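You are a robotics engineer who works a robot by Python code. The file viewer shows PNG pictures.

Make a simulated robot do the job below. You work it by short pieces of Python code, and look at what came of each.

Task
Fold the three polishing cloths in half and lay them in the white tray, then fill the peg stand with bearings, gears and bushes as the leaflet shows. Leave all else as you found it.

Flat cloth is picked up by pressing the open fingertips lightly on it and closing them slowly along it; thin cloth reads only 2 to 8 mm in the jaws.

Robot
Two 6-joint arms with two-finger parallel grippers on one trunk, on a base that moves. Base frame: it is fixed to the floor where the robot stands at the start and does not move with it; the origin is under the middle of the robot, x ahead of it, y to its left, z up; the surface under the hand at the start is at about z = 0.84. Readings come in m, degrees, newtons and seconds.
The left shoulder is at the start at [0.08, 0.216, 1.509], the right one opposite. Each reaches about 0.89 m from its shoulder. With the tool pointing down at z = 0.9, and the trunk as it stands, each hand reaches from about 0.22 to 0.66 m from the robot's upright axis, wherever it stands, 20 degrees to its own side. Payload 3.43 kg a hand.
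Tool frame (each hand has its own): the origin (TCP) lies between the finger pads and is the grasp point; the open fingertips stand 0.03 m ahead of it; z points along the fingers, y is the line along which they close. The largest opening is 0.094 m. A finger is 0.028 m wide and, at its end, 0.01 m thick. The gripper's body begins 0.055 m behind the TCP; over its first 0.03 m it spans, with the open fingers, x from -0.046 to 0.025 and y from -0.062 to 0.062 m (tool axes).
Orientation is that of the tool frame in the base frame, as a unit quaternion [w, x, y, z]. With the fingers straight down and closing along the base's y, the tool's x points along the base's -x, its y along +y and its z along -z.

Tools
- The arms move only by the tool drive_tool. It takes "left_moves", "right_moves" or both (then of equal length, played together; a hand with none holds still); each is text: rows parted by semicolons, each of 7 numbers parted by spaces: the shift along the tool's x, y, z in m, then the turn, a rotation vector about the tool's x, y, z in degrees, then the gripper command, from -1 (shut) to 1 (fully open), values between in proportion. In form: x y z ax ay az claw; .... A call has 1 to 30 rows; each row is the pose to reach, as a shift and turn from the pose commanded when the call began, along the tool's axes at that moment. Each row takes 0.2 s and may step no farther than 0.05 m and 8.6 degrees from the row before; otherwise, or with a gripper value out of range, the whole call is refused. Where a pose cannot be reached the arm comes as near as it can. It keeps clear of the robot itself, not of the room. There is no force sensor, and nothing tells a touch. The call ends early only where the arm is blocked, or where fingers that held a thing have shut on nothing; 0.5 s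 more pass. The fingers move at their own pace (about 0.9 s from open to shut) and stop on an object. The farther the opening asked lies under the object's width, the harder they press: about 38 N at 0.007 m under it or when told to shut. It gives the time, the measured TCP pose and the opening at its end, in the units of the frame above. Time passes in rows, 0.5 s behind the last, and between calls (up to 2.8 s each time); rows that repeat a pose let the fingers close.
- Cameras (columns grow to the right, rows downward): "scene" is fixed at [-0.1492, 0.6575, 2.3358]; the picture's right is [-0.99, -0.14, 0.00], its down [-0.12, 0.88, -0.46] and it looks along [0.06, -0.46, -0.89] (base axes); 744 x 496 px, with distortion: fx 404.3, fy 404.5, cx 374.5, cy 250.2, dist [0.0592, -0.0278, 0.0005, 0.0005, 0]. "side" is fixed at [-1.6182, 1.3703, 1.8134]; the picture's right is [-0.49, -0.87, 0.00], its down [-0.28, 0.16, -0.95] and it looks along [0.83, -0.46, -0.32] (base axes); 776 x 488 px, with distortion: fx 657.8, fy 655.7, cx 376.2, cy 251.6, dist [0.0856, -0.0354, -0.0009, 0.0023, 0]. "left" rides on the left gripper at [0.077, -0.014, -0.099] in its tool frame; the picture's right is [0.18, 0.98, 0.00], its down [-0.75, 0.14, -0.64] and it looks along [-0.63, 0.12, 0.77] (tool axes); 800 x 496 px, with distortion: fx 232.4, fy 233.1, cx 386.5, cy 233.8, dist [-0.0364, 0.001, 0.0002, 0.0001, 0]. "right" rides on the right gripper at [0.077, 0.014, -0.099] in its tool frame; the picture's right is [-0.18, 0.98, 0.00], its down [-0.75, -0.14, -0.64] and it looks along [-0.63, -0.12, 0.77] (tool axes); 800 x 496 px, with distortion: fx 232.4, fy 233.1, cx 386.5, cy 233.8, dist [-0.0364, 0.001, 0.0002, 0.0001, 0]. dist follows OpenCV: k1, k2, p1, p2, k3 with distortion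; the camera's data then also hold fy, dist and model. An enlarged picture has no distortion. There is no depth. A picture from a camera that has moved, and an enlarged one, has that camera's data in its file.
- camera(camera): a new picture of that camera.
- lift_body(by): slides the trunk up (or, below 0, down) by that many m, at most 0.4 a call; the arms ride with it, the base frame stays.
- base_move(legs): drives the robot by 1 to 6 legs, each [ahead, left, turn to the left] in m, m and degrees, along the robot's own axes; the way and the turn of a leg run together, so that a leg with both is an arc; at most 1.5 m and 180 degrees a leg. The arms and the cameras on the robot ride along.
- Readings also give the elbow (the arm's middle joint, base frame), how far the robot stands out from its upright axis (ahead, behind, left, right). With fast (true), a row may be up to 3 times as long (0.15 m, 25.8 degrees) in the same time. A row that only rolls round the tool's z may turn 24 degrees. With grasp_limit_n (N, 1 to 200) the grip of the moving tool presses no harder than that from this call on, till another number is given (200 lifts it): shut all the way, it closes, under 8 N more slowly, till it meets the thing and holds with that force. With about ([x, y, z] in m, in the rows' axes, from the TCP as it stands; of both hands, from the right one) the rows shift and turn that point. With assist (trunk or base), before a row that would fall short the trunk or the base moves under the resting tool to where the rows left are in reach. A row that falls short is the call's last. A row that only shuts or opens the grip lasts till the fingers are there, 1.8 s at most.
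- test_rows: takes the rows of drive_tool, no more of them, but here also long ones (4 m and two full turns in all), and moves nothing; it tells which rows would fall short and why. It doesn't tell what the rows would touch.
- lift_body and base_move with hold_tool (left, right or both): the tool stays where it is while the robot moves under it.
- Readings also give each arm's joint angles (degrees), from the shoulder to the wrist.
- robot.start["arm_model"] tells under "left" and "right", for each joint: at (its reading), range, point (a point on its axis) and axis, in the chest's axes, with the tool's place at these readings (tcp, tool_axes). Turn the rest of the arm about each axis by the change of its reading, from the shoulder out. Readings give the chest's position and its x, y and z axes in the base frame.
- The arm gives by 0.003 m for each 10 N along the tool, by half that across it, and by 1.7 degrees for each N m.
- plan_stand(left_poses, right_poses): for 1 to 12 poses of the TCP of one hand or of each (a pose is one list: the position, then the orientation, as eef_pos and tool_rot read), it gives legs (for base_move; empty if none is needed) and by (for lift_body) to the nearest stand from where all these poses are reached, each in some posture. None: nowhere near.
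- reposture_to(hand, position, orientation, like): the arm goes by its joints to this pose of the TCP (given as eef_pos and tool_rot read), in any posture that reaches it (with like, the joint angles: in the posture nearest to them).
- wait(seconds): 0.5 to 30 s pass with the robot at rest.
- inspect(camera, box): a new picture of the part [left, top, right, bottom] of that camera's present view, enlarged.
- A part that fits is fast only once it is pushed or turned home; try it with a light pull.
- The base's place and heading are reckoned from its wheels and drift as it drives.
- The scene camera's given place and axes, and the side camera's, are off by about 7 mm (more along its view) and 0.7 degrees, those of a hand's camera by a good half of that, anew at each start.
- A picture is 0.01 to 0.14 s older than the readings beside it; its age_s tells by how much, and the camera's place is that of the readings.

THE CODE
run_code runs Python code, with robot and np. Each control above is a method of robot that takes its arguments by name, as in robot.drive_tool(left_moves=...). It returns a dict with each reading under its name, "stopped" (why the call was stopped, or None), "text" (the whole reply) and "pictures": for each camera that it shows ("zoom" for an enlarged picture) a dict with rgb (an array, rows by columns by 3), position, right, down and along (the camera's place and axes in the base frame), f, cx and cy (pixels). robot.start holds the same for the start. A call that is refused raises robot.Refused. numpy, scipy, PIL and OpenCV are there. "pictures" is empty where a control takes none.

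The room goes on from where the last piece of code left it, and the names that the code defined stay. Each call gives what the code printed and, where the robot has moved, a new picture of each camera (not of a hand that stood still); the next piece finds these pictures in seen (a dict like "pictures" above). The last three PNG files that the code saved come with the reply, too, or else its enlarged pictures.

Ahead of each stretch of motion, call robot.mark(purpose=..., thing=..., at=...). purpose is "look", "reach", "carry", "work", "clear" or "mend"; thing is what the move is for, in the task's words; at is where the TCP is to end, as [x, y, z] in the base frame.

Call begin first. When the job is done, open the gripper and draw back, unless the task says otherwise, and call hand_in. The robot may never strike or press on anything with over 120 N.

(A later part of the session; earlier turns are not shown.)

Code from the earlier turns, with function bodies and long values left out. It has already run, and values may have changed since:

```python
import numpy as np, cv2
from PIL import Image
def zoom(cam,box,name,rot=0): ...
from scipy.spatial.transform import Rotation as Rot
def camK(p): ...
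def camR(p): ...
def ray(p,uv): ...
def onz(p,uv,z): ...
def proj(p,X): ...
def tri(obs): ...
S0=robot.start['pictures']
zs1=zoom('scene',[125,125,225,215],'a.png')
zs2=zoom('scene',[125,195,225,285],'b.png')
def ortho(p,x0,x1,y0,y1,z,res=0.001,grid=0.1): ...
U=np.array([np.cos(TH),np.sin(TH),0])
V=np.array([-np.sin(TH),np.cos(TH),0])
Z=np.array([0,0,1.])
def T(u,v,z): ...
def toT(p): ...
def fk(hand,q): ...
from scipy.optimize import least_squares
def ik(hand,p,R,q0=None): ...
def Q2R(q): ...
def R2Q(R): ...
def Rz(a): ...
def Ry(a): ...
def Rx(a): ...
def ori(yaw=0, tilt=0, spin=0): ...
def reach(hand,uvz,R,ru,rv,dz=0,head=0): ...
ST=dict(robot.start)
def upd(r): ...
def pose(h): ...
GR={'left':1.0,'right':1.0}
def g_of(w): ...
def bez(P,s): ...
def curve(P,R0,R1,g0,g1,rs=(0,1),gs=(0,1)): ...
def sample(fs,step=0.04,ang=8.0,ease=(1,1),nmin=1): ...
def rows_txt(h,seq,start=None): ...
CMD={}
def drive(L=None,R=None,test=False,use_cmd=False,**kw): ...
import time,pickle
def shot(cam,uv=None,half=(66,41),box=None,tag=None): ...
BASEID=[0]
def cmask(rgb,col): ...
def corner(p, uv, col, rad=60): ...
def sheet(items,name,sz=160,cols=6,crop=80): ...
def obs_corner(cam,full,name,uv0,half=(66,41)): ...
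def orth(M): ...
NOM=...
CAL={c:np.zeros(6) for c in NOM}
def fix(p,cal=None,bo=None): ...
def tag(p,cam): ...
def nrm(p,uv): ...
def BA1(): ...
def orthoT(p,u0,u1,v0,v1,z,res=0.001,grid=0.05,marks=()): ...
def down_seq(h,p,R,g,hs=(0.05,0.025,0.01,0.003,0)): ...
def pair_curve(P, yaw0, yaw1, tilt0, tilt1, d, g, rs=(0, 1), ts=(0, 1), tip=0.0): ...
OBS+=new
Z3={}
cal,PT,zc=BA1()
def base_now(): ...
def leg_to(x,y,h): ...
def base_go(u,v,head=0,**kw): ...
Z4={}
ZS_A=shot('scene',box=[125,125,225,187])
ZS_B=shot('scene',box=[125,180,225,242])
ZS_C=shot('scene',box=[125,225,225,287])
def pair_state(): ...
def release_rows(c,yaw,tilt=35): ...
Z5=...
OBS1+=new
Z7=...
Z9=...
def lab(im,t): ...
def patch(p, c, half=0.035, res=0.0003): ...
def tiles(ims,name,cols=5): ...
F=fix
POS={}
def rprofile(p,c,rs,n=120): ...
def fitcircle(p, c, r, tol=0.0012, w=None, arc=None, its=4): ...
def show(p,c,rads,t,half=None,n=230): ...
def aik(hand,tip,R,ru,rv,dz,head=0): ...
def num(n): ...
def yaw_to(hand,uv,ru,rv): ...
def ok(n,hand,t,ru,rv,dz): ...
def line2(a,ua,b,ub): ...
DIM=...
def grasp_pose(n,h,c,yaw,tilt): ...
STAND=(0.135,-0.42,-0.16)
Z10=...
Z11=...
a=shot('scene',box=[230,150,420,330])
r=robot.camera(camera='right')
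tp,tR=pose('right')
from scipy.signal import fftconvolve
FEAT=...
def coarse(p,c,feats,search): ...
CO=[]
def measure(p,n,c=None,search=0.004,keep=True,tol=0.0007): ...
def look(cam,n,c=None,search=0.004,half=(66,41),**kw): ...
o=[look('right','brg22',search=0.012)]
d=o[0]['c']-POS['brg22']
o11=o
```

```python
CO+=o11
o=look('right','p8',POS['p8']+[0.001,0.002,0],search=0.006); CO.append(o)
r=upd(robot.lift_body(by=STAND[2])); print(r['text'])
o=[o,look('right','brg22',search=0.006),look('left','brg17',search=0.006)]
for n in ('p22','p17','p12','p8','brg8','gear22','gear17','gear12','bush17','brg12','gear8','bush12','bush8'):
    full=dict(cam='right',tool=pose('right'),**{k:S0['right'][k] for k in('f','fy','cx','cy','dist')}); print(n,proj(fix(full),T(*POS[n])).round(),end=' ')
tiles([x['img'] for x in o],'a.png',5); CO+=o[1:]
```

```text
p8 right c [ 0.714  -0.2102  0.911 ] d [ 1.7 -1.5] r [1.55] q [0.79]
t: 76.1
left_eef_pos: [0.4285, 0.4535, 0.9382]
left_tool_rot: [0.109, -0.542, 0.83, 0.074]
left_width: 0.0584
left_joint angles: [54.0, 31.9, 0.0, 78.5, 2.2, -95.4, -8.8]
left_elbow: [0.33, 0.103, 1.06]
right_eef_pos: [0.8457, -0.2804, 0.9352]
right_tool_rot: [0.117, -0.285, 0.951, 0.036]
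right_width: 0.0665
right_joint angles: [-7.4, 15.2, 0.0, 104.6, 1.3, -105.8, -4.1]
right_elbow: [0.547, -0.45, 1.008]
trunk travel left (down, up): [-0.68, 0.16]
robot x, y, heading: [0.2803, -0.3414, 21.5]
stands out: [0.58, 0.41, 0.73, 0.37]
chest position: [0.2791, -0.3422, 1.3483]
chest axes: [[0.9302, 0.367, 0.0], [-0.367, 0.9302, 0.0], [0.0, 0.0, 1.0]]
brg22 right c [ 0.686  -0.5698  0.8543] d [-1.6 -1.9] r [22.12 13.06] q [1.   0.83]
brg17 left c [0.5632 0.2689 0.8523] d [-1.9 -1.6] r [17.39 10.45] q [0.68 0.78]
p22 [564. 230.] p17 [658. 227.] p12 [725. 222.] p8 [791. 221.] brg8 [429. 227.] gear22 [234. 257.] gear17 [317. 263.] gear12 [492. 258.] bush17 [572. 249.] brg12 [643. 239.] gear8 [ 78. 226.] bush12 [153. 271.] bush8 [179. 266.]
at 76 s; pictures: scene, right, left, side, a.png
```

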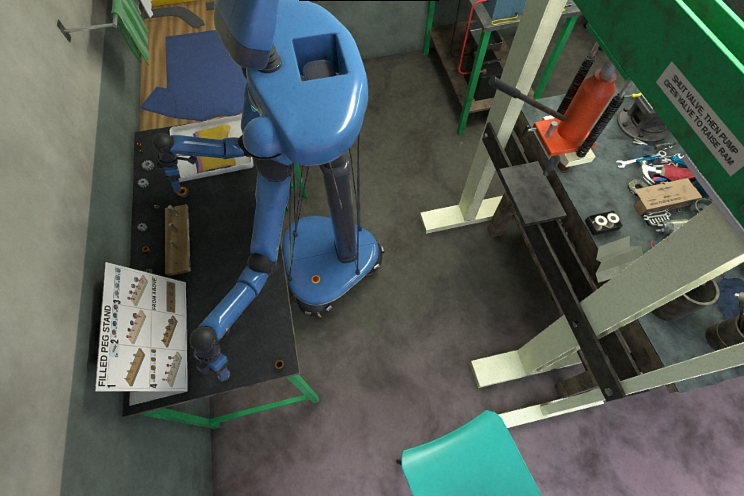

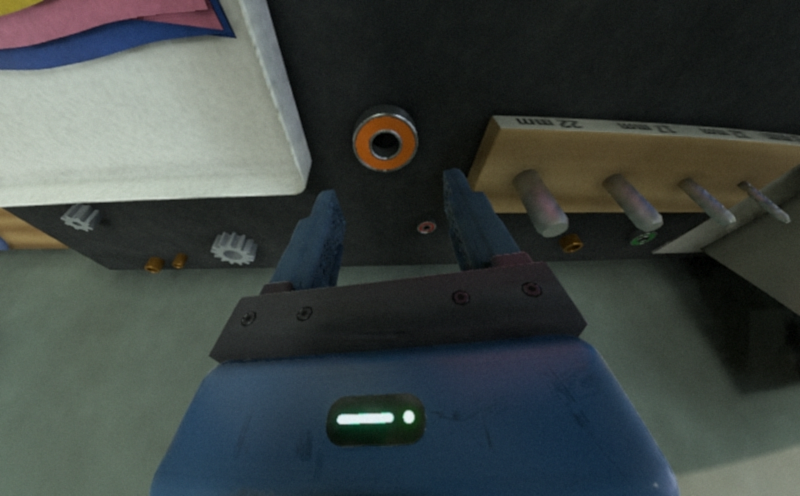

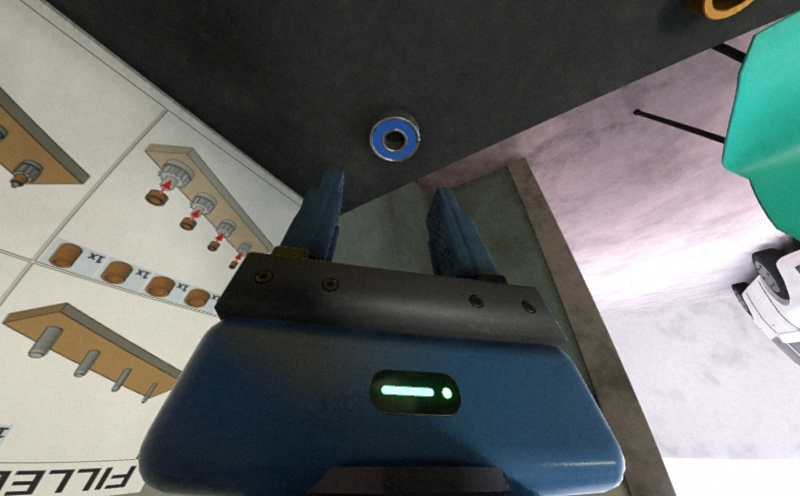

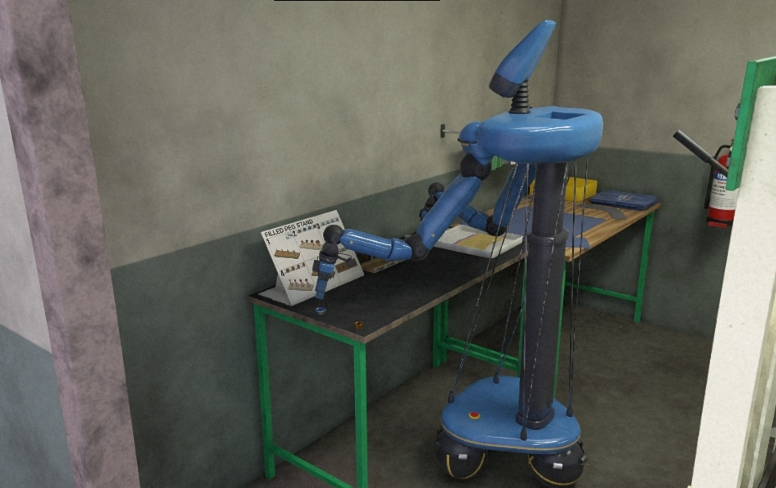

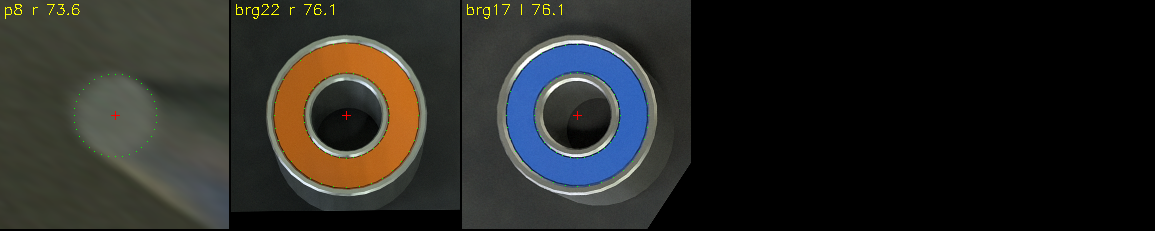

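```python
Rn=tag(seen['right'],'right')
for n,uv in (('p22',(553,229)),('p17',(651,226)),('p12',(728,222)),('p8',(786,219))):
    prev=[x for x in CO if x['n']==n][-1]; f=fix(prev['p'])
    X,e=tri([(fix(Rn),uv),(f,proj(f,T(*prev['c'])))]); print(n,toT(X).round(4),np.round(e,4)); POS[n]=toT(X)
o=[look('right',n,search=0.004) for n in ('p22','p17','p12','brg8','gear22','bush17')]
CO+=o
# stored pictures
store=[dict(zs1,cam='scene',base=0,t=0),dict(zs2,cam='scene',base=0,t=0),ZS_A,ZS_B,ZS_C]+[v for D in (Z3,Z4,Z5,Z7,Z9,Z10) for v in D.values() if v['cam'] in('left','right')]+[Z7['S']]
cand=[]
import io,contextlib
for p in store:
    f=fix(p); H,W=p['rgb'].shape[:2]
    for n in FEAT:
        if n=='p8': continue
        c=POS[n]; r=FEAT[n][0][0]*1.15
        pts=np.array([T(c[0]+a*r,c[1]+b*r,c[2]) for a,b in((1,0),(-1,0),(0,1),(0,-1))])
        if ((pts-f['position'])@f['along']).min()<0.02: continue
        uv=proj(f,pts)
        if uv.min()<5 or uv[:,0].max()>W-5 or uv[:,1].max()>H-5: continue
        if p['cam']=='scene' and n in('bush8','gear8','p12'): continue
        try:
            with contextlib.redirect_stdout(io.StringIO()): x=measure(p,n,search=0.006)
        except Exception as ex: continue
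        if min(x['q'])>(0.55 if p['cam']!='scene' else 0.4): cand.append(x)
print(len(cand))
tiles([cv2.resize(x['img'],(140,140),interpolation=cv2.INTER_AREA) for x in o+cand],'a.png',9)
```

```text
p22 [ 0.7146 -0.4469  0.914 ] [0.0002 0.0002]
p17 [ 0.7148 -0.3612  0.9124] [0.0002 0.0002]
p12 [ 0.7156 -0.2786  0.909 ] [0.0001 0.0001]
p8 [ 0.7161 -0.2031  0.9061] [0.0004 0.0004]
p22 right c [ 0.7165 -0.4442  0.914 ] d [1.8 2.6] r [8.77] q [0.88]
p17 right c [ 0.7163 -0.3578  0.9124] d [1.5 3.5] r [6.18] q [0.84]
p12 right c [ 0.7174 -0.2782  0.909 ] d [1.8 0.4] r [3.23] q [0.35]
brg8 right c [ 0.7969 -0.5185  0.8473] d [ 0.7 -3.1] r [8.47 6.22] q [0.93 0.95]
gear22 right c [ 0.8316 -0.7541  0.8583] d [-3.3 -0.1] r [10.8] q [0.73]
bush17 right c [ 0.8366 -0.3101  0.8553] d [-2.8 -0.3] r [8.21] q [0.47]
53
at 76 s; pictures: a.png
```

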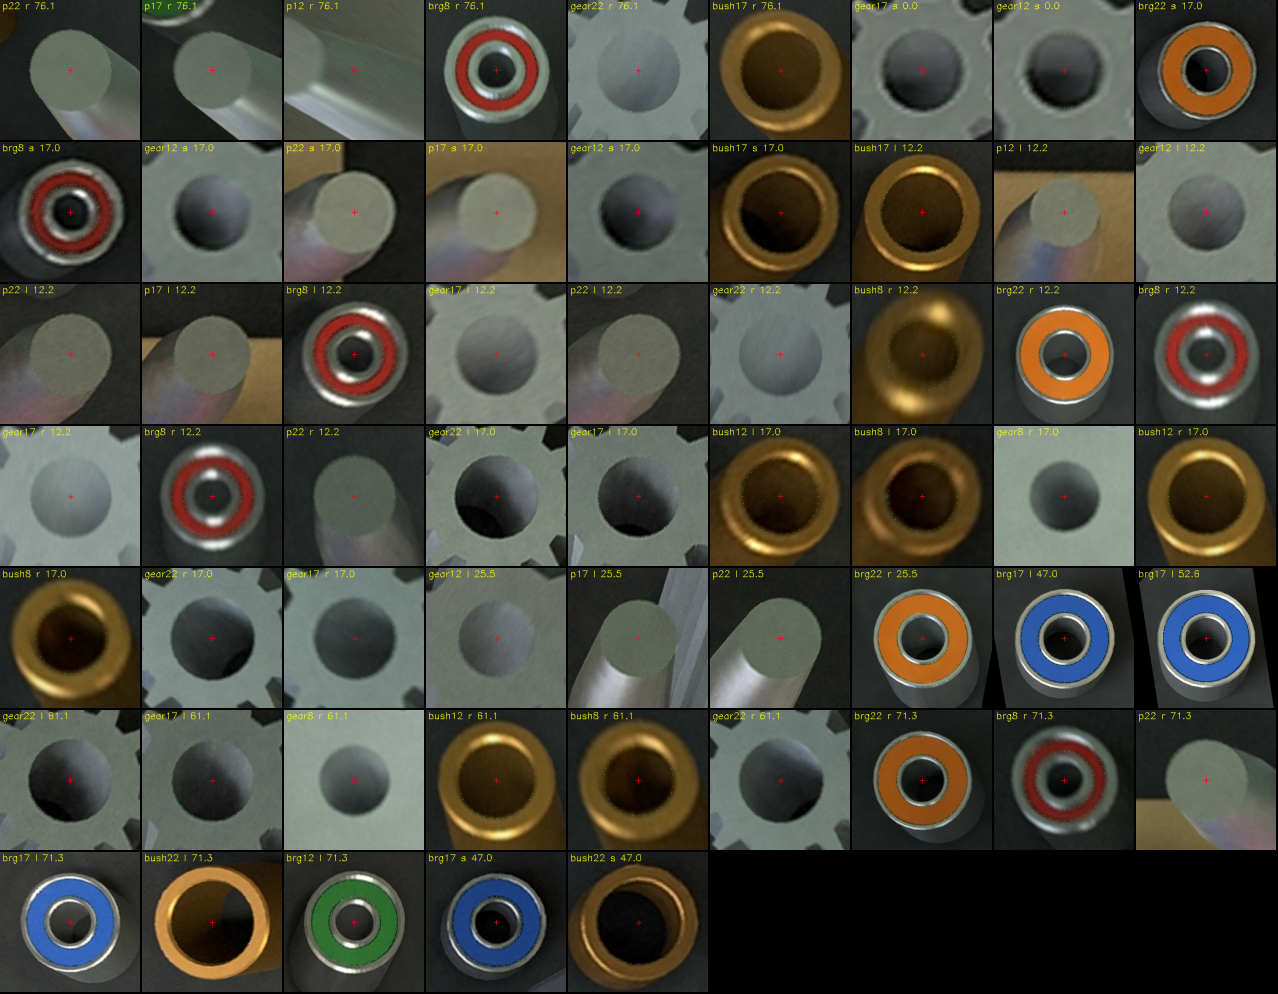

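```python
CO=[x for x in CO if not(x['n']=='p12' and x['p']['t']==76.1)]+cand
TM=np.array([U,V,Z])
SWAY={17.0,61.1,73.6}
def BA2(verbose=True):
    rows=[]  # (point name, picture, 8 dirs, kind)
    for n,p,uv in OBS+OBS1: rows.append((n,p,np.tile(nrm(p,uv),(8,1)),'pt',1.0))
    for x in CO: rows.append((x.get('key',x['n']),x['p'],x['dirs'][0],'c',x['q'][0]))
    cams=list(NOM); names=sorted({r[0] for r in rows}); hands=('left','right')
    st=sorted({(r[1]['cam'],r[1]['t']) for r in rows if r[1]['cam'] in hands})
    ci=np.array([cams.index(r[1]['cam']) for r in rows]); ni=np.array([names.index(r[0]) for r in rows])
    ish=np.array([r[1]['cam'] in hands for r in rows]); si=np.array([st.index((r[1]['cam'],r[1]['t'])) if h else len(st) for r,h in zip(rows,ish)])
    bi=np.array([r[1]['base'] if h else 0 for r,h in zip(rows,ish)])
    tp=np.array([r[1]['tool'][0] if h else np.zeros(3) for r,h in zip(rows,ish)]); tR=np.array([r[1]['tool'][1] if h else np.eye(3) for r,h in zip(rows,ish)])
    dirs=np.array([r[2]/np.linalg.norm(r[2],axis=1,keepdims=True) for r in rows]); isc=np.array([r[3]=='c' for r in rows]); qq=np.array([r[4] for r in rows])
    no=np.array([NOM[c][0] for c in cams]); nR=np.array([NOM[c][1] for c in cams]); fpx=np.array([r[1]['f'] for r in rows])
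    kind=lambda n:n.split('@')[0]
    P0=np.array([np.r_[POS[n],FEAT[kind(n)][0][0]] if kind(n) in FEAT else np.r_[toT(PT[n]),0] for n in names])
    NB=BASEID[0]; i1=24; i2=i1+3*NB; i3=i2+6*len(st)
    usest=np.array([(kind(r[0]).startswith(('brg','p')) and r[0][1]not in'FN') for r in rows])&isc&ish
    def model(x):
        cal=x[:24].reshape(4,6); bo=np.r_[x[i1:i2].reshape(NB,3),np.zeros((1,3))]; sp=np.r_[x[i2:i3].reshape(-1,6),np.zeros((1,6))]; P=x[i3:].reshape(-1,4)
        Rc=np.einsum('cij,ckj->cik',nR,Rot.from_rotvec(cal[:,3:]).as_matrix()); oc=no+cal[:,:3]
        Rt=Rot.from_rotvec(sp[:,3:]).as_matrix()[si]@tR; o=tp+sp[si,:3]+np.einsum('nij,nj->ni',Rt,oc[ci])
        Rb=Rot.from_rotvec(np.c_[np.zeros((NB+1,2)),bo[:,2]]).as_matrix()[bi]
        o=np.einsum('nij,nj->ni',Rb,o)+np.c_[bo[bi,:2],np.zeros(len(bi))]
        d=np.einsum('nki,nij->nkj',dirs,Rc[ci]); d=np.einsum('nij,nkj->nki',Rb@Rt,d)
        o=o@TM.T; d=d@TM.T; p=P[ni]
        X=o[:,None,:2]+d[...,:2]*((p[:,2]-o[:,2])[:,None]/d[...,2])[...,None]
        c=X.mean(1); rr=np.linalg.norm(X-c[:,None],axis=2).mean(1)
        w=p[:,:3]-o; D=np.linalg.norm(w,axis=1); w/=D[:,None]
        e=np.c_[c-p[:,:2],np.zeros(len(c))]; e-=w*(e*w).sum(1)[:,None]
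        return cal,bo,sp,P,e,rr-p[:,3],D
    zpr=np.array([[0.8413,0.0005] if kind(n) not in FEAT else [0.8403+DIM[n][1]-0.0002,0.0004] if (n in DIM and n.startswith('brg')) else [P0[i,2],0.01] for i,n in enumerate(names)])
    sst=np.array([[0.0015]*3+[0.003]*3 if t in SWAY else [0.0005]*3+[0.002]*3 for _,t in st])
    csd=np.array([[0.007*k]*3+[np.radians(0.7*k)]*3 for k in(0.55,0.55,1,1)])
    def f(x):
        cal,bo,sp,P,e,dr,D=model(x)
        sg=np.where(isc,0.00005+0.7*D/fpx,0.0003+1.5*D/fpx)/np.clip(qq,0.3,1)
        sr=(0.00003+0.35*D/fpx)/np.clip(qq,0.3,1)
        return np.r_[(e/sg[:,None]).ravel(),(dr/sr)[usest],(cal/csd).ravel(),(bo[:NB]/[0.01,0.01,0.01]).ravel(),(sp[:-1]/sst).ravel(),(P[:,2]-zpr[:,0])/zpr[:,1],(P[:,3]-P0[:,3])/0.002]
    x0=np.r_[np.concatenate([CAL[c] for c in cams]),np.zeros(i3-i1),P0.ravel()]
    s=least_squares(f,x0,loss='soft_l1',x_scale=0.001,max_nfev=25)
    sd=np.sqrt(np.diag(np.linalg.inv(s.jac.T@s.jac))); cal,bo,sp,P,e,dr,D=model(s.x)
    print('cost',round(s.cost,1),len(s.fun),len(x0))
    for i,c in enumerate(cams): print(c,(cal[i,:3]*1000).round(1),np.degrees(cal[i,3:]).round(2),'sd',(sd[6*i:6*i+3]*1000).round(1))
    if verbose:
        print('base',(bo*1000).round(1).tolist())
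        print('stations',[(k,(TM@sp[i,:3]*1000).round(1).tolist(),round(float(np.degrees(np.linalg.norm(sp[i,3:]))),2)) for i,k in enumerate(st)])
        print('worst',[(rows[i][0],rows[i][1]['cam'],rows[i][1]['t'],round(float(np.linalg.norm(e[i])*1000),2)) for i in np.argsort(-np.linalg.norm(e,axis=1))[:8]])
    for i,n in enumerate(names):
        if kind(n) in FEAT:
            if verbose: print(n,P[i].round(5),'sd',(sd[i3+4*i:i3+4*i+3]*1000).round(1))
            POS[n]=P[i,:3].copy()
            if n.startswith(('brg','p')) and n in FEAT: RAD[n]=P[i,3]
    for i,c in enumerate(cams): CAL[c]=cal[i].copy()
    BO[:]=bo[0]
RAD={}; BO=np.zeros(3)
t0=time.time(); BA2(); print(time.time()-t0)
```

```text
cost 12.4 607 274
left [ 0.5 -1.9 -5.3] [-0.08  0.54 -0.29] sd [0.8 0.8 0.5]
right [ 1.3 -2.  -0.1] [0.08 0.31 0.06] sd [0.8 0.8 0.6]
scene [ 2.8 -1.7  1. ] [ 0.13 -0.2  -0.18] sd [4.7 4.6 4.9]
side [ 1.  -2.2  0.9] [ 0.33 -0.51 -0.12] sd [5.6 4.9 5.5]
base [[1.8, -1.7, -0.1], [-1.0, -2.7, 1.6], [0.4, 0.0, 2.4], [0.6, -0.7, -0.4], [0.0, 0.0, 0.0]]
stations [(('left', 0.0), [0.0, -0.1, 0.0], 0.02), (('left', 3.5), [-0.0, -0.0, 0.0], 0.01), (('left', 12.2), [0.2, 0.2, -0.1], 0.09), (('left', 17.0), [0.2, 1.3, 0.3], 0.07), (('left', 25.5), [-0.1, -0.0, 0.0], 0.02), (('left', 47.0), [-0.2, -0.1, 0.1], 0.01), (('left', 52.6), [0.1, 0.1, -0.1], 0.02), (('left', 61.1), [0.3, -0.4, 0.2], 0.05), (('left', 71.3), [-0.1, 0.1, 0.1], 0.03), (('left', 73.6), [-0.4, -0.4, 0.2], 0.02), (('left', 76.1), [0.1, 0.1, -0.0], 0.01), (('right', 0.0), [-0.0, -0.2, 0.0], 0.05), (('right', 3.5), [-0.0, 0.0, -0.1], 0.02), (('right', 12.2), [-0.1, 0.1, -0.0], 0.05), (('right', 17.0), [-0.9, 1.0, 0.3], 0.04), (('right', 25.5), [0.1, -0.2, 0.0], 0.05), (('right', 47.0), [0.0, 0.1, -0.1], 0.01), (('right',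 61.1), [0.1, -1.0, -0.7], 0.07), (('right', 71.3), [0.0, 0.0, -0.1], 0.05), (('right', 73.6), [-0.1, -0.1, 0.1], 0.02), (('right', 76.1), [-0.1, -0.0, 0.2], 0.06)]
worst [('bNL', 'side', 0.0, 0.76), ('yFR', 'scene', 0.0, 0.75), ('pFL', 'scene', 0.0, 0.67), ('yFL', 'scene', 0.0, 0.63), ('yNL', 'scene', 0.0, 0.56), ('pNL', 'side', 0.0, 0.5), ('bFR', 'scene', 0.0, 0.49), ('gear17', 'scene', 0, 0.48)]
brg12 [ 0.82808 -0.20343  0.85003  0.01343] sd [1.  1.1 0.4]
brg17 [0.56463 0.26955 0.85202 0.01746] sd [0.8 0.8 0.4]
brg22 [ 0.68668 -0.56978  0.85378  0.02238] sd [0.8 0.7 0.4]
brg8 [ 0.79746 -0.51839  0.8473   0.00851] sd [0.8 0.7 0.4]
bush12 [ 0.87107 -0.88791  0.85505  0.0062 ] sd [1.5 1.3 1.1]
bush17 [ 0.83684 -0.30958  0.85569  0.0087 ] sd [0.9 0.8 0.7]
bush22 [0.3696  0.28297 0.85575 0.0113 ] sd [1.1 1.2 1.2]
bush8 [ 0.86037 -0.84452  0.8551   0.0042 ] sd [1.4 1.2 1. ]
gear12 [ 0.85342 -0.42407  0.85818  0.006  ] sd [1.3 1.1 1.1]
gear17 [ 0.85235 -0.65786  0.85791  0.0085 ] sd [1.2 0.9 0.9]
gear22 [ 0.83296 -0.75535  0.85779  0.011  ] sd [1.2 1.  0.8]
gear8 [ 0.76743 -0.88794  0.85761  0.004  ] sd [1.3 1.2 1. ]
p12 [ 0.71314 -0.28352  0.91418  0.00351] sd [0.8 0.7 0.7]
p17 [ 0.71282 -0.3634   0.916    0.006  ] sd [0.7 0.7 0.4]
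p22 [ 0.71234 -0.44839  0.918    0.00849] sd [0.7 0.7 0.4]
p8 [ 0.71651 -0.20193  0.9061   0.00158] sd [ 5.  14.2 10. ]
2.103590965270996
at 76 s; pictures: none, as the robot has not moved
```

```python
POS['p8']=np.array([0.7134,-0.2085,0.912])
for n,r_ in (('brg22',0.02238),('brg17',0.01746),('brg12',0.01343),('brg8',0.00851),('p22',0.0085),('p17',0.006),('p12',0.0035),('p8',0.0015)): FEAT[n][0]=(r_,FEAT[n][0][1])
FEAT['brg12'][1]=(0.00825,FEAT['brg12'][1][1]); FEAT['brg8'][1]=(0.0062,FEAT['brg8'][1][1])
for n in ('22','17','12','8'): FEAT['bush'+n][0]=(int(n)/2000,FEAT['bush'+n][0][1])
gR,RR=grasp_pose('brg22','right',POS['brg22'],12,14)
a=shot('right',box=[240,60,600,283]); f=fix(a)
im=orthoT(f,0.62,0.78,-0.68,-0.42,0.875,0.0004,grid=0.02)
for sg in(1,-1):
    pts=np.array([toT(gR+RR@np.array([x,sg*y,-0.006])) for x,y in((.014,.033),(.014,.049),(-.014,.049),(-.014,.033))])
    cv2.polylines(im,[np.c_[(-0.42-pts[:,1])/0.0004,(0.78-pts[:,0])/0.0004].astype(np.int32)],True,(255,0,0),1)
Image.fromarray(im).save('a.png')
b=shot('right',(545,205)); f=fix(b); im=cv2.resize(b['rgb'],None,fx=1.5,fy=1.5,interpolation=cv2.INTER_CUBIC)
for z in (0.8603,0.912):
    for a_ in np.arange(0,6.28,0.12):
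        uv=proj(f,T(POS['p22'][0]+0.011*np.cos(a_),POS['p22'][1]+0.011*np.sin(a_),z))*1.5+0.25; cv2.circle(im,(int(round(uv[0])),int(round(uv[1]))),1,(0,255,0),-1)
Image.fromarray(im).save('b.png')
```

```text
at 76 s; pictures: a.png, b.png
```

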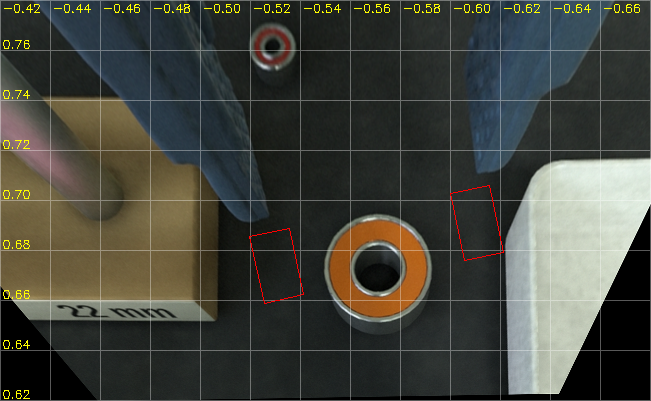

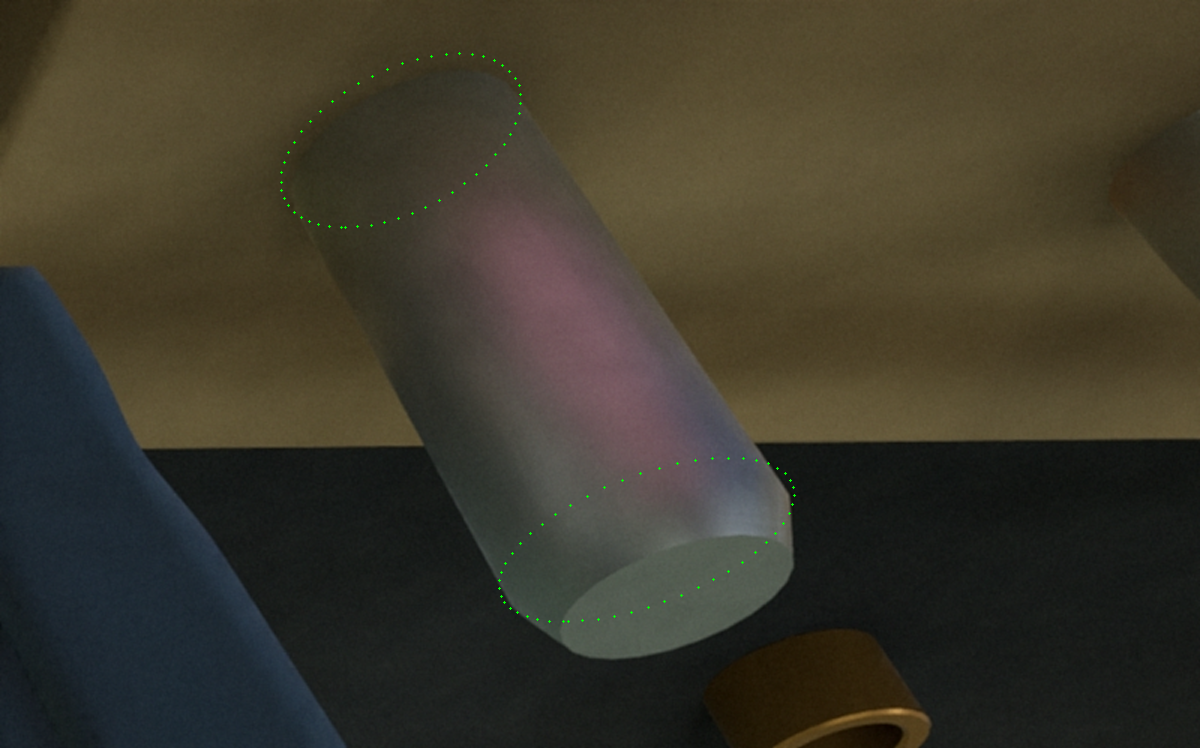

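```python
def one(h,seq,**kw): return drive(L=seq,**kw) if h=='left' else drive(R=seq,**kw)
def descend(h,p,R,g=None,last=(0.018,0.006,0.0015,0)):
    p0,R0=pose(h); H=p0[2]-p[2]; g=GR[h] if g is None else g
    hs=list(last); 
    top=[x for x in np.linspace(H,hs[0],int(np.ceil((H-hs[0])/0.025))+1)[1:-1]]
    out=[]
    for x in top+[x for x in hs if x<H-0.002]:
        a=min(1,(H-x)/max(H-0.02,0.004)); q=p0+(p-p0)*a; q[2]=p[2]+x
        out.append((q,R0@Rot.from_rotvec(Rot.from_matrix(R0.T@R).as_rotvec()*a).as_matrix(),g))
    return out
seq=descend('right',gR,RR)
seq.append((gR,RR,-1))
r=one('right',seq,grasp_limit_n=20)
o=look('right','brg22',search=0.006,half=(76,47))
Image.fromarray(o['p']['rgb']).save('a.png')
```

```text
right T [ 0.6837 -0.5708  0.8729] err mm [-0.  -0.4 -1.2] ang 0.23 w 0.0483 q [-7.2, 12.0, 0.0, 97.3, 1.3, -95.5, -4.4]
t 78.5 stopped None chest z 1.3483
brg22 right c [ 0.6863 -0.5702  0.8538] d [-0.4 -0.4] r [22.27 13.1 ] q [0.8  0.82]
at 79 s; pictures: scene, right, side, a.png
```

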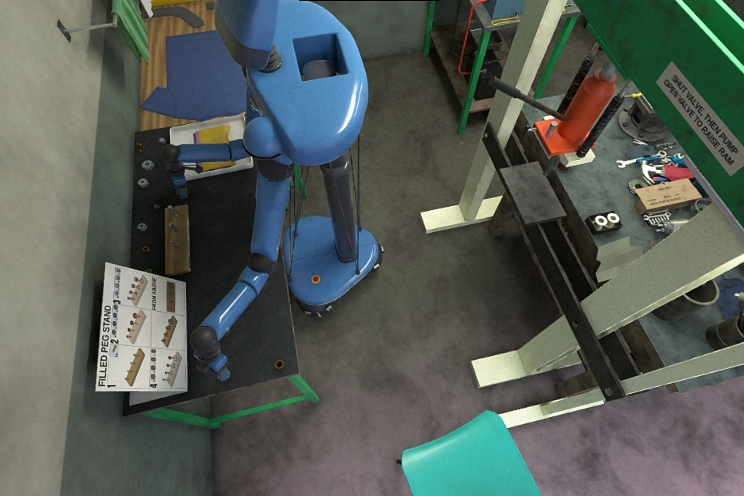

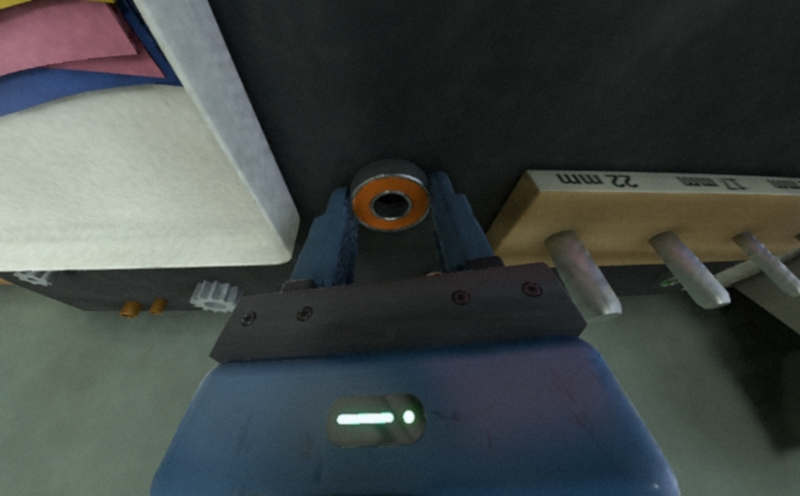

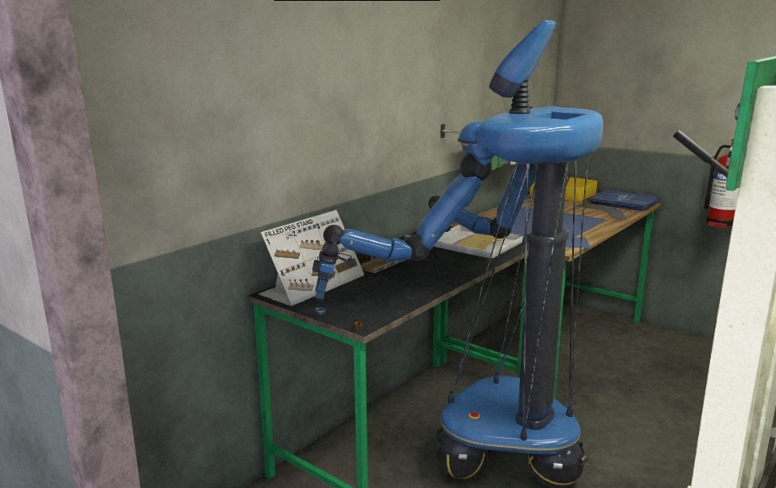

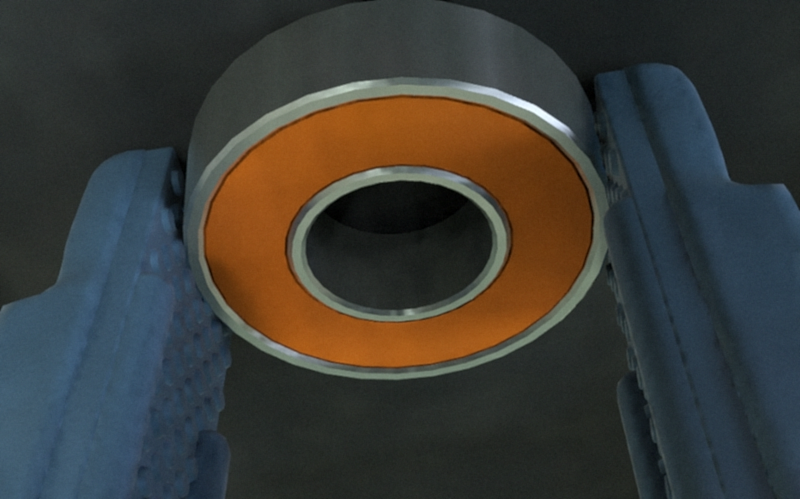

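```python
import itertools
ZSTAND=0.8622
def boxpts(lo,hi,d=0.007):
    ax=[np.linspace(a,b,max(2,int(np.ceil((b-a)/d))+1)) for a,b in zip(lo,hi)]
    G=np.array(np.meshgrid(*ax,indexing='ij')).reshape(3,-1).T
    m=((np.abs(G-lo)<1e-9)|(np.abs(G-hi)<1e-9)).any(1); return G[m]
_body=boxpts(np.array([-0.046,-0.062,-0.11]),np.array([0.025,0.062,-0.055]))
_wr=np.array([[0.048*np.cos(a),0.048*np.sin(a),z] for a in np.arange(0,6.28,0.3) for z in np.arange(-0.25,-0.11,0.015)])
_cam={'left':boxpts(np.array([0.065,-0.033,-0.125]),np.array([0.10,0.002,-0.09])),'right':boxpts(np.array([0.065,-0.002,-0.125]),np.array([0.10,0.033,-0.09]))}
def grip_pts(h,w):
    f=np.r_[boxpts(np.array([-.014,w/2,0.01]),np.array([.014,w/2+.011,0.03]),0.005),boxpts(np.array([-.014,w/2,-0.055]),np.array([.014,w/2+.017,0.01]),0.005)]
    return {'fing':np.r_[f,f*[1,-1,1]],'body':np.r_[_body,_wr],'cam':_cam[h]}
def sd_cyl(P,c,r,z0,z1):
    a=np.hypot(P[:,0]-c[0],P[:,1]-c[1])-r; b=np.maximum(P[:,2]-z1,z0-P[:,2])
    return np.where((a>0)&(b>0),np.hypot(a,b),np.maximum(a,b))
def sd_box(P,lo,hi):
    q=np.maximum(np.array(lo)-P,P-np.array(hi)); return np.linalg.norm(np.maximum(q,0),axis=1)+np.minimum(q.max(1),0)
HELD={}; DONE=[]
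def obstacles(skip=()):
    ob={'wall':lambda P:0.901-P[:,0],
        'stand':lambda P:sd_box(P,(0.667,-0.49,0.84),(0.759,-0.166,ZSTAND)),
        'tray':lambda P:sd_box(P,(0.37,-0.946,0.84),(0.726,-0.631,0.878)),
        'leaflet':lambda P:np.maximum(np.maximum(np.maximum(-0.124-P[:,1],P[:,1]-0.30),P[:,2]-1.105),(0.686-P[:,0])*0.863+(P[:,2]-0.843)*0.505)}
    for n in ('p22','p17','p12','p8'): ob[n]=(lambda P,n=n:sd_cyl(P,POS[n],num(n)/2000,0.86,POS[n][2]))
    for n in DIM:
        if n not in [x['n'] for x in HELD.values()]: ob[n]=(lambda P,n=n:sd_cyl(P,POS[n],DIM[n][0]/2,POS[n][2]-DIM[n][1],POS[n][2]))
    return {k:v for k,v in ob.items() if k not in skip}
def clearance(h,seq,skip=(),lim=0.02):
    ob=obstacles(skip); best={}; p0,R0=pose(h); prev=(p0,R0,GR[h])
    for i,(p,R,g) in enumerate(seq):
        for k in (0.5,1):
            pp=prev[0]+(p-prev[0])*k; RR_=R if k==1 else orth(prev[1]+R)
            w=ST[h+'_width'] if g<=-0.999 else (g+1)/2*0.094
            G=grip_pts(h,w)
            if h in HELD and g<=-0.999:
                H=HELD[h]; D,hh=DIM[H['n']]; e1=np.cross(H['up'],[0,1,0]); e1/=np.linalg.norm(e1); e2=np.cross(H['up'],e1)
                G['part']=np.array([H['ct']-z*H['up']+r*(np.cos(a)*e1+np.sin(a)*e2) for a in np.arange(0,6.28,0.3) for z in(0,hh) for r in(D/2,D/4)])
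            for gn,Q in G.items():
                P=(Q@RR_.T+pp)@TM.T
                for on,fn in ob.items():
                    d=fn(P).min()
                    if d<best.get((gn,on),(lim,))[0]: best[(gn,on)]=(d,i)
        prev=(p,R,g)
    print(h,'clearance mm:',{'%s-%s'%k:(round(v[0]*1000,1),v[1]) for k,v in best.items()})
    return min([v[0] for v in best.values()]+[lim])
def set_held(h,o):
    p,R=pose(h); HELD[h]=dict(n=o['n'],ct=R.T@(T(*o['c'])-p),up=R.T@Z,r=o['r'][0],R=R.copy(),o=o); print('in hand',(HELD[h]['ct']*1000).round(1))
def level(h,yaw):
    # tool orientation that keeps the held part upright, with the closing line at this yaw
    R=HELD[h]['R']; y=toT(R[:,1]); return Rz(yaw-np.degrees(np.arctan2(-y[0],y[1])))@R
def hover_pose(h,yaw,gap):
    H=HELD[h]; pg=POS['p%d'%num(H['n'])]; R=level(h,yaw)
    return T(pg[0],pg[1],pg[2]+gap+DIM[H['n']][1])-R@H['ct'],R
set_held('right',o)
ph,Rh=hover_pose('right',14,0.038); p0,R0=pose('right')
seq=sample([curve([p0,p0+0.10*Z,ph+0.015*Z+(p0-ph)*[0.6,0.6,0],ph],R0,Rh,-1,-1)],step=0.032)[0]; print(len(seq))
cl=clearance('right',seq); r=one('right',seq,test=True)
if cl>0.005 and 'every row' in r['text']:
    robot.mark(purpose='carry',thing='orange bearing (22 mm)',at=[float(x) for x in ph-(0.918+0.038-ZSTAND)*Z])
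    r=one('right',seq)
```

```text
in hand [ 2.  -0.  19.2]
8
right clearance mm: {'fing-tray': (np.float64(17.4), 0)}
every row is in reach
right T [ 0.7093 -0.4486  0.9891] err mm [-0.4  0.5 -0. ] ang 0.08 w 0.0483 q [-21.3, 26.5, 0.0, 97.6, -1.7, -110.3, 6.5]
t 80.5 stopped None chest z 1.3483
at 80 s; pictures: scene, right, side
```

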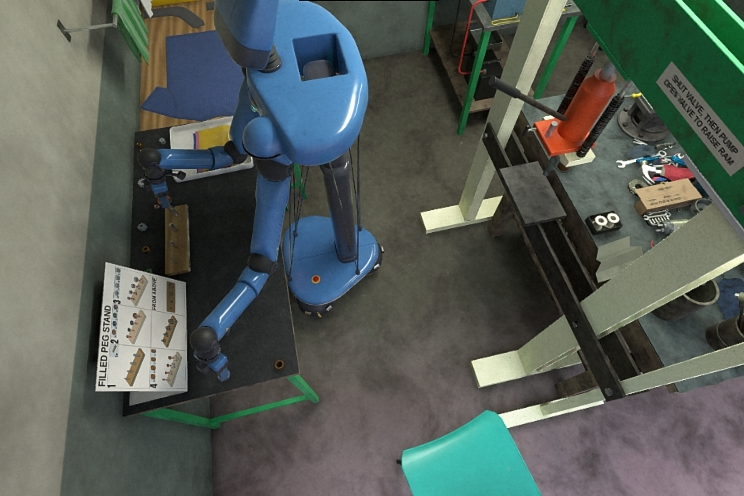

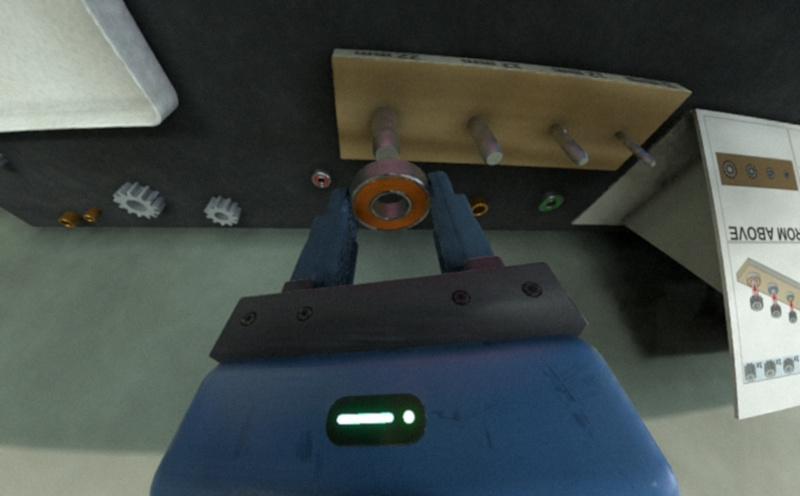

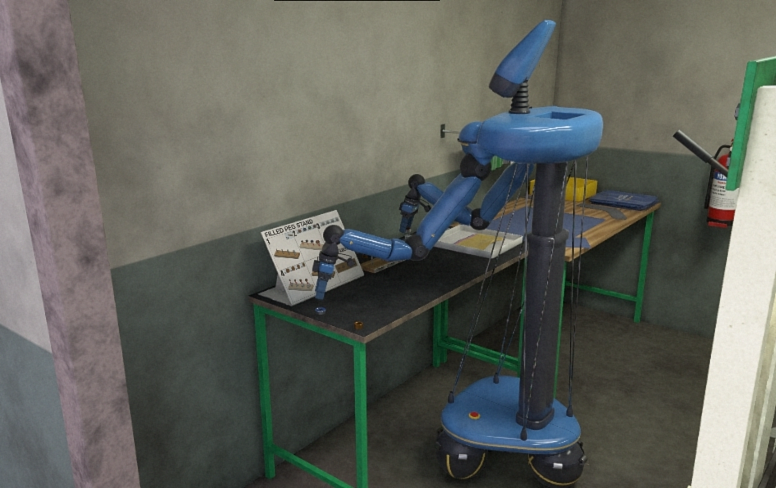

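```python
def held_now(h):
    p,R=pose(h); return toT(p+R@HELD[h]['ct'])
def at_hover(h,others=()):
    H=HELD[h]; n=H['n']; pn='p%d'%num(n); c=held_now(h)
    o=look(h,n,c,search=0.002,half=(76,47)); print('   slip mm',((o['c']-c)*1000).round(2),'dr',round((o['r'][0]-H['r'])*1000,3))
    q=look(h,pn,search=0.002,tol=0.0005)
    d=(q['c']-o['c'])[:2]; print('   peg - part mm',(d*1000).round(2))
    oo=[look(h,x,search=0.003) for x in others]
    tiles([x['img'] for x in [o,q]+oo],'a.png',5)
    Image.fromarray(q['p']['rgb']).save('b.png')
    return o,q,oo
o,q,oo=at_hover('right',('p17','p12','p8','brg8','gear22','gear17','brg12'))
```

```text
brg22 right c [ 0.712  -0.4479  0.97  ] d [ 25.3 121.9] r [22.25 13.12] q [0.88 0.87]
   slip mm [0.04 0.02 0.  ] dr -0.013
p22 right c [ 0.7122 -0.448   0.918 ] d [-0.1  0.3] r [8.45] q [0.66]
   peg - part mm [ 0.27 -0.13]
p17 right c [ 0.7128 -0.3631  0.916 ] d [-0.   0.3] r [6.] q [0.98]
p12 right c [ 0.7133 -0.2832  0.9142] d [0.2 0.3] r [3.52] q [0.97]
p8 right c [ 0.7139 -0.2099  0.912 ] d [ 0.5 -1.4] r [1.56] q [0.88]
brg8 right c [ 0.7973 -0.5179  0.8473] d [-0.2  0.5] r [8.51 6.21] q [0.95 0.98]
gear22 right c [ 0.8323 -0.7542  0.8578] d [-0.6  1.2] r [10.81] q [0.76]
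gear17 right c [ 0.8519 -0.657   0.8579] d [-0.5  0.8] r [8.36] q [0.78]
brg12 right c [ 0.8282 -0.2033  0.85  ] d [0.2 0.1] r [13.42  8.27] q [0.78 0.73]
at 80 s; pictures: a.png, b.png
```

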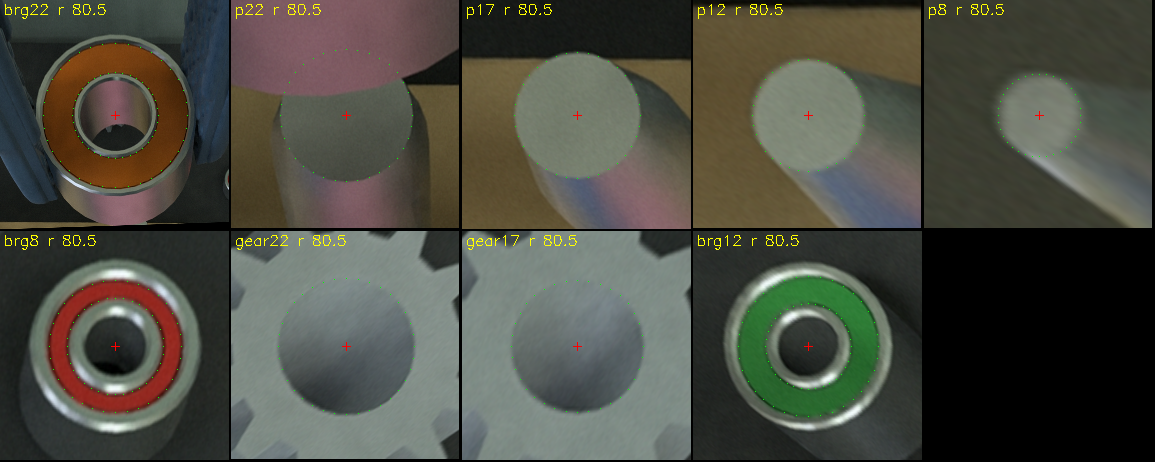

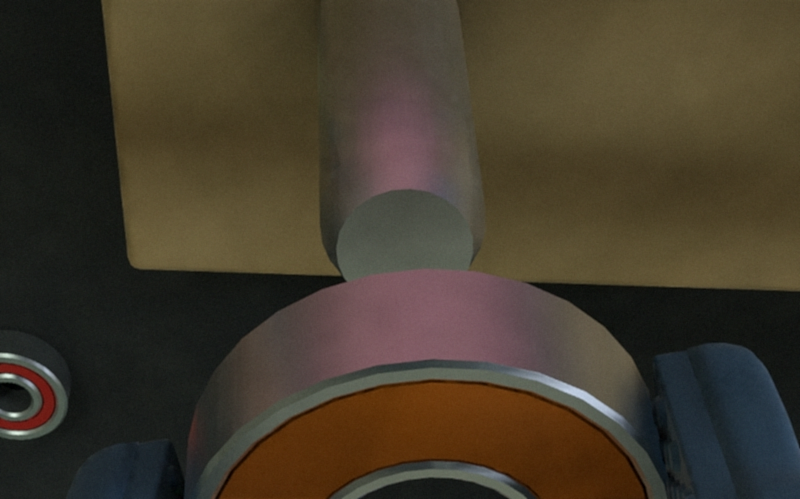

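```python
CO+=[q]+oo
def insert_rows(h,o,q,gaps):
    H=HELD[h]; p0,R0=pose(h); y=toT(R0[:,1]); R=level(h,np.degrees(np.arctan2(-y[0],y[1])))
    ct=R0.T@(T(*o['c'])-p0); H['ct']=ct; pg=q['c'] if isinstance(q,dict) else q
    return [(T(pg[0],pg[1],pg[2]+g+DIM[H['n']][1])-R@ct,R,-1) for g in gaps]
seq=insert_rows('right',o,q,[0.022,0.008,0.002,-0.003,-0.008,-0.014])
r=one('right',seq)
a=shot('right',(392,195),half=(90,56)); Image.fromarray(a['rgb']).save('a.png')
c=held_now('right'); o2=measure(a,'brg22',c,search=0.002); print((o2['c']-c)*1000)
q2=look('right','p17',search=0.002)
```

```text
right T [ 0.7098 -0.4493  0.9372] err mm [ 0.2 -0.5  0.1] ang 0.25 w 0.0483 q [-21.1, 23.3, 0.0, 92.8, -1.5, -102.1, 6.7]
t 82.0 stopped None chest z 1.3483
brg22 right c [ 0.7125 -0.4485  0.9181] d [ 25.8 121.3] r [22.28 13.13] q [0.88 0.92]
[-0.00570912 -0.00215018  0.        ]
p17 right c [ 0.7129 -0.3632  0.916 ] d [0.  0.2] r [6.02] q [0.82]
at 82 s; pictures: scene, right, side, a.png
```

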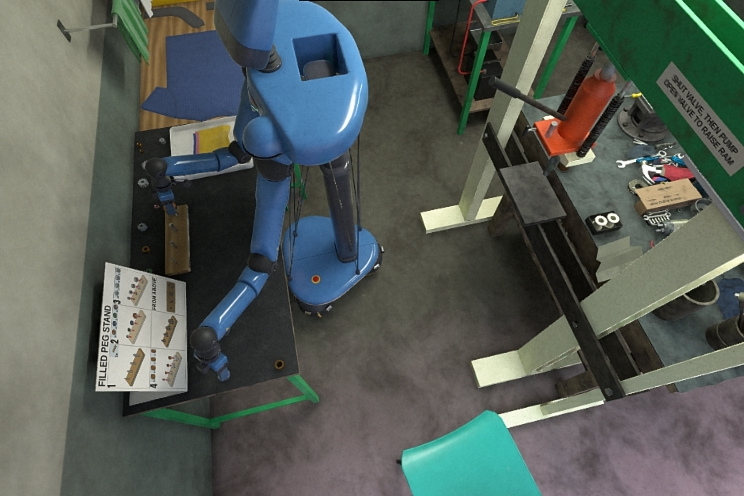

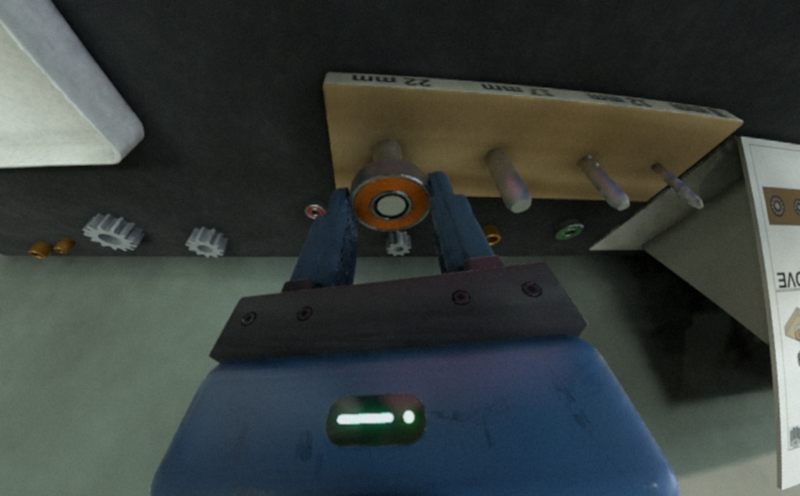

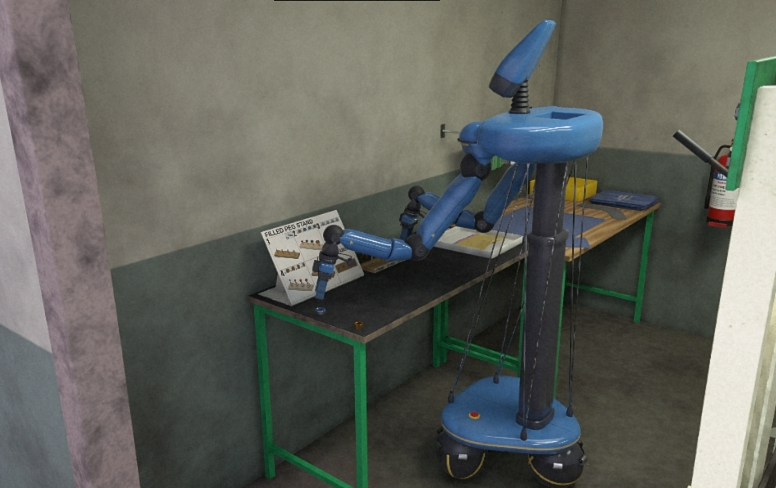

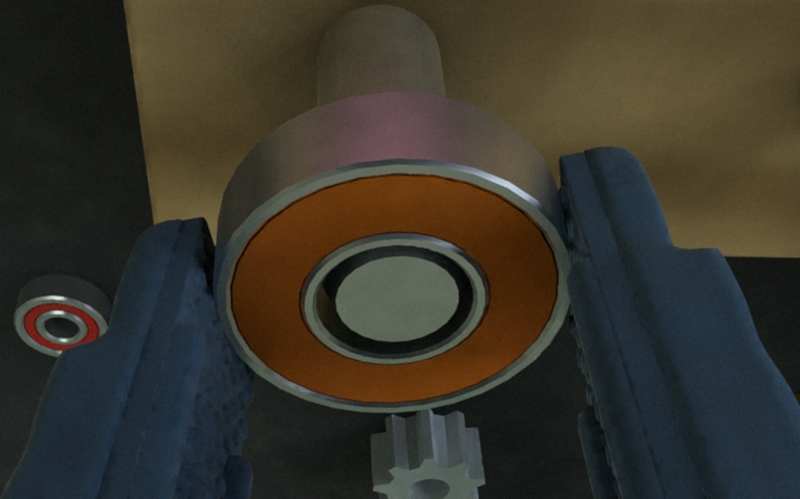

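```python
gs=ZSTAND-0.918
pc,Rc_=CMD['right']; 
seq=[(pc+(g+0.014)*Z,Rc_,-1) for g in (-0.028,-0.042,gs+0.005,gs,gs-0.002)]
r=one('right',seq,use_cmd=True)
a=shot('right',(392,195),half=(90,56)); Image.fromarray(a['rgb']).save('a.png')
c=held_now('right'); print('bottom',c[2]-0.014); o2=measure(a,'brg22',c,search=0.002); print((o2['c']-c)*1000)
q2=look('right','p17',search=0.002)
b=shot('side',box=[345,215,474,296]); Image.fromarray(b['rgb']).save('b.png')
```

```text
right T [ 0.7094 -0.4487  0.8949] err mm [-0.2  0.1  1.6] ang 0.27 w 0.0483 q [-21.2, 21.4, 0.0, 87.8, -1.5, -95.2, 6.9]
t 83.4 stopped None chest z 1.3484
bottom 0.8617948454116199
brg22 right c [ 0.7121 -0.448   0.8758] d [ 25.4 121.8] r [22.4  13.11] q [0.48 0.52]
[-0.05014362 -0.06205594  0.        ]
p17 right c [ 0.7124 -0.3637  0.916 ] d [-0.4 -0.3] r [5.99] q [0.54]
at 83 s; pictures: scene, right, side, a.png, b.png
```

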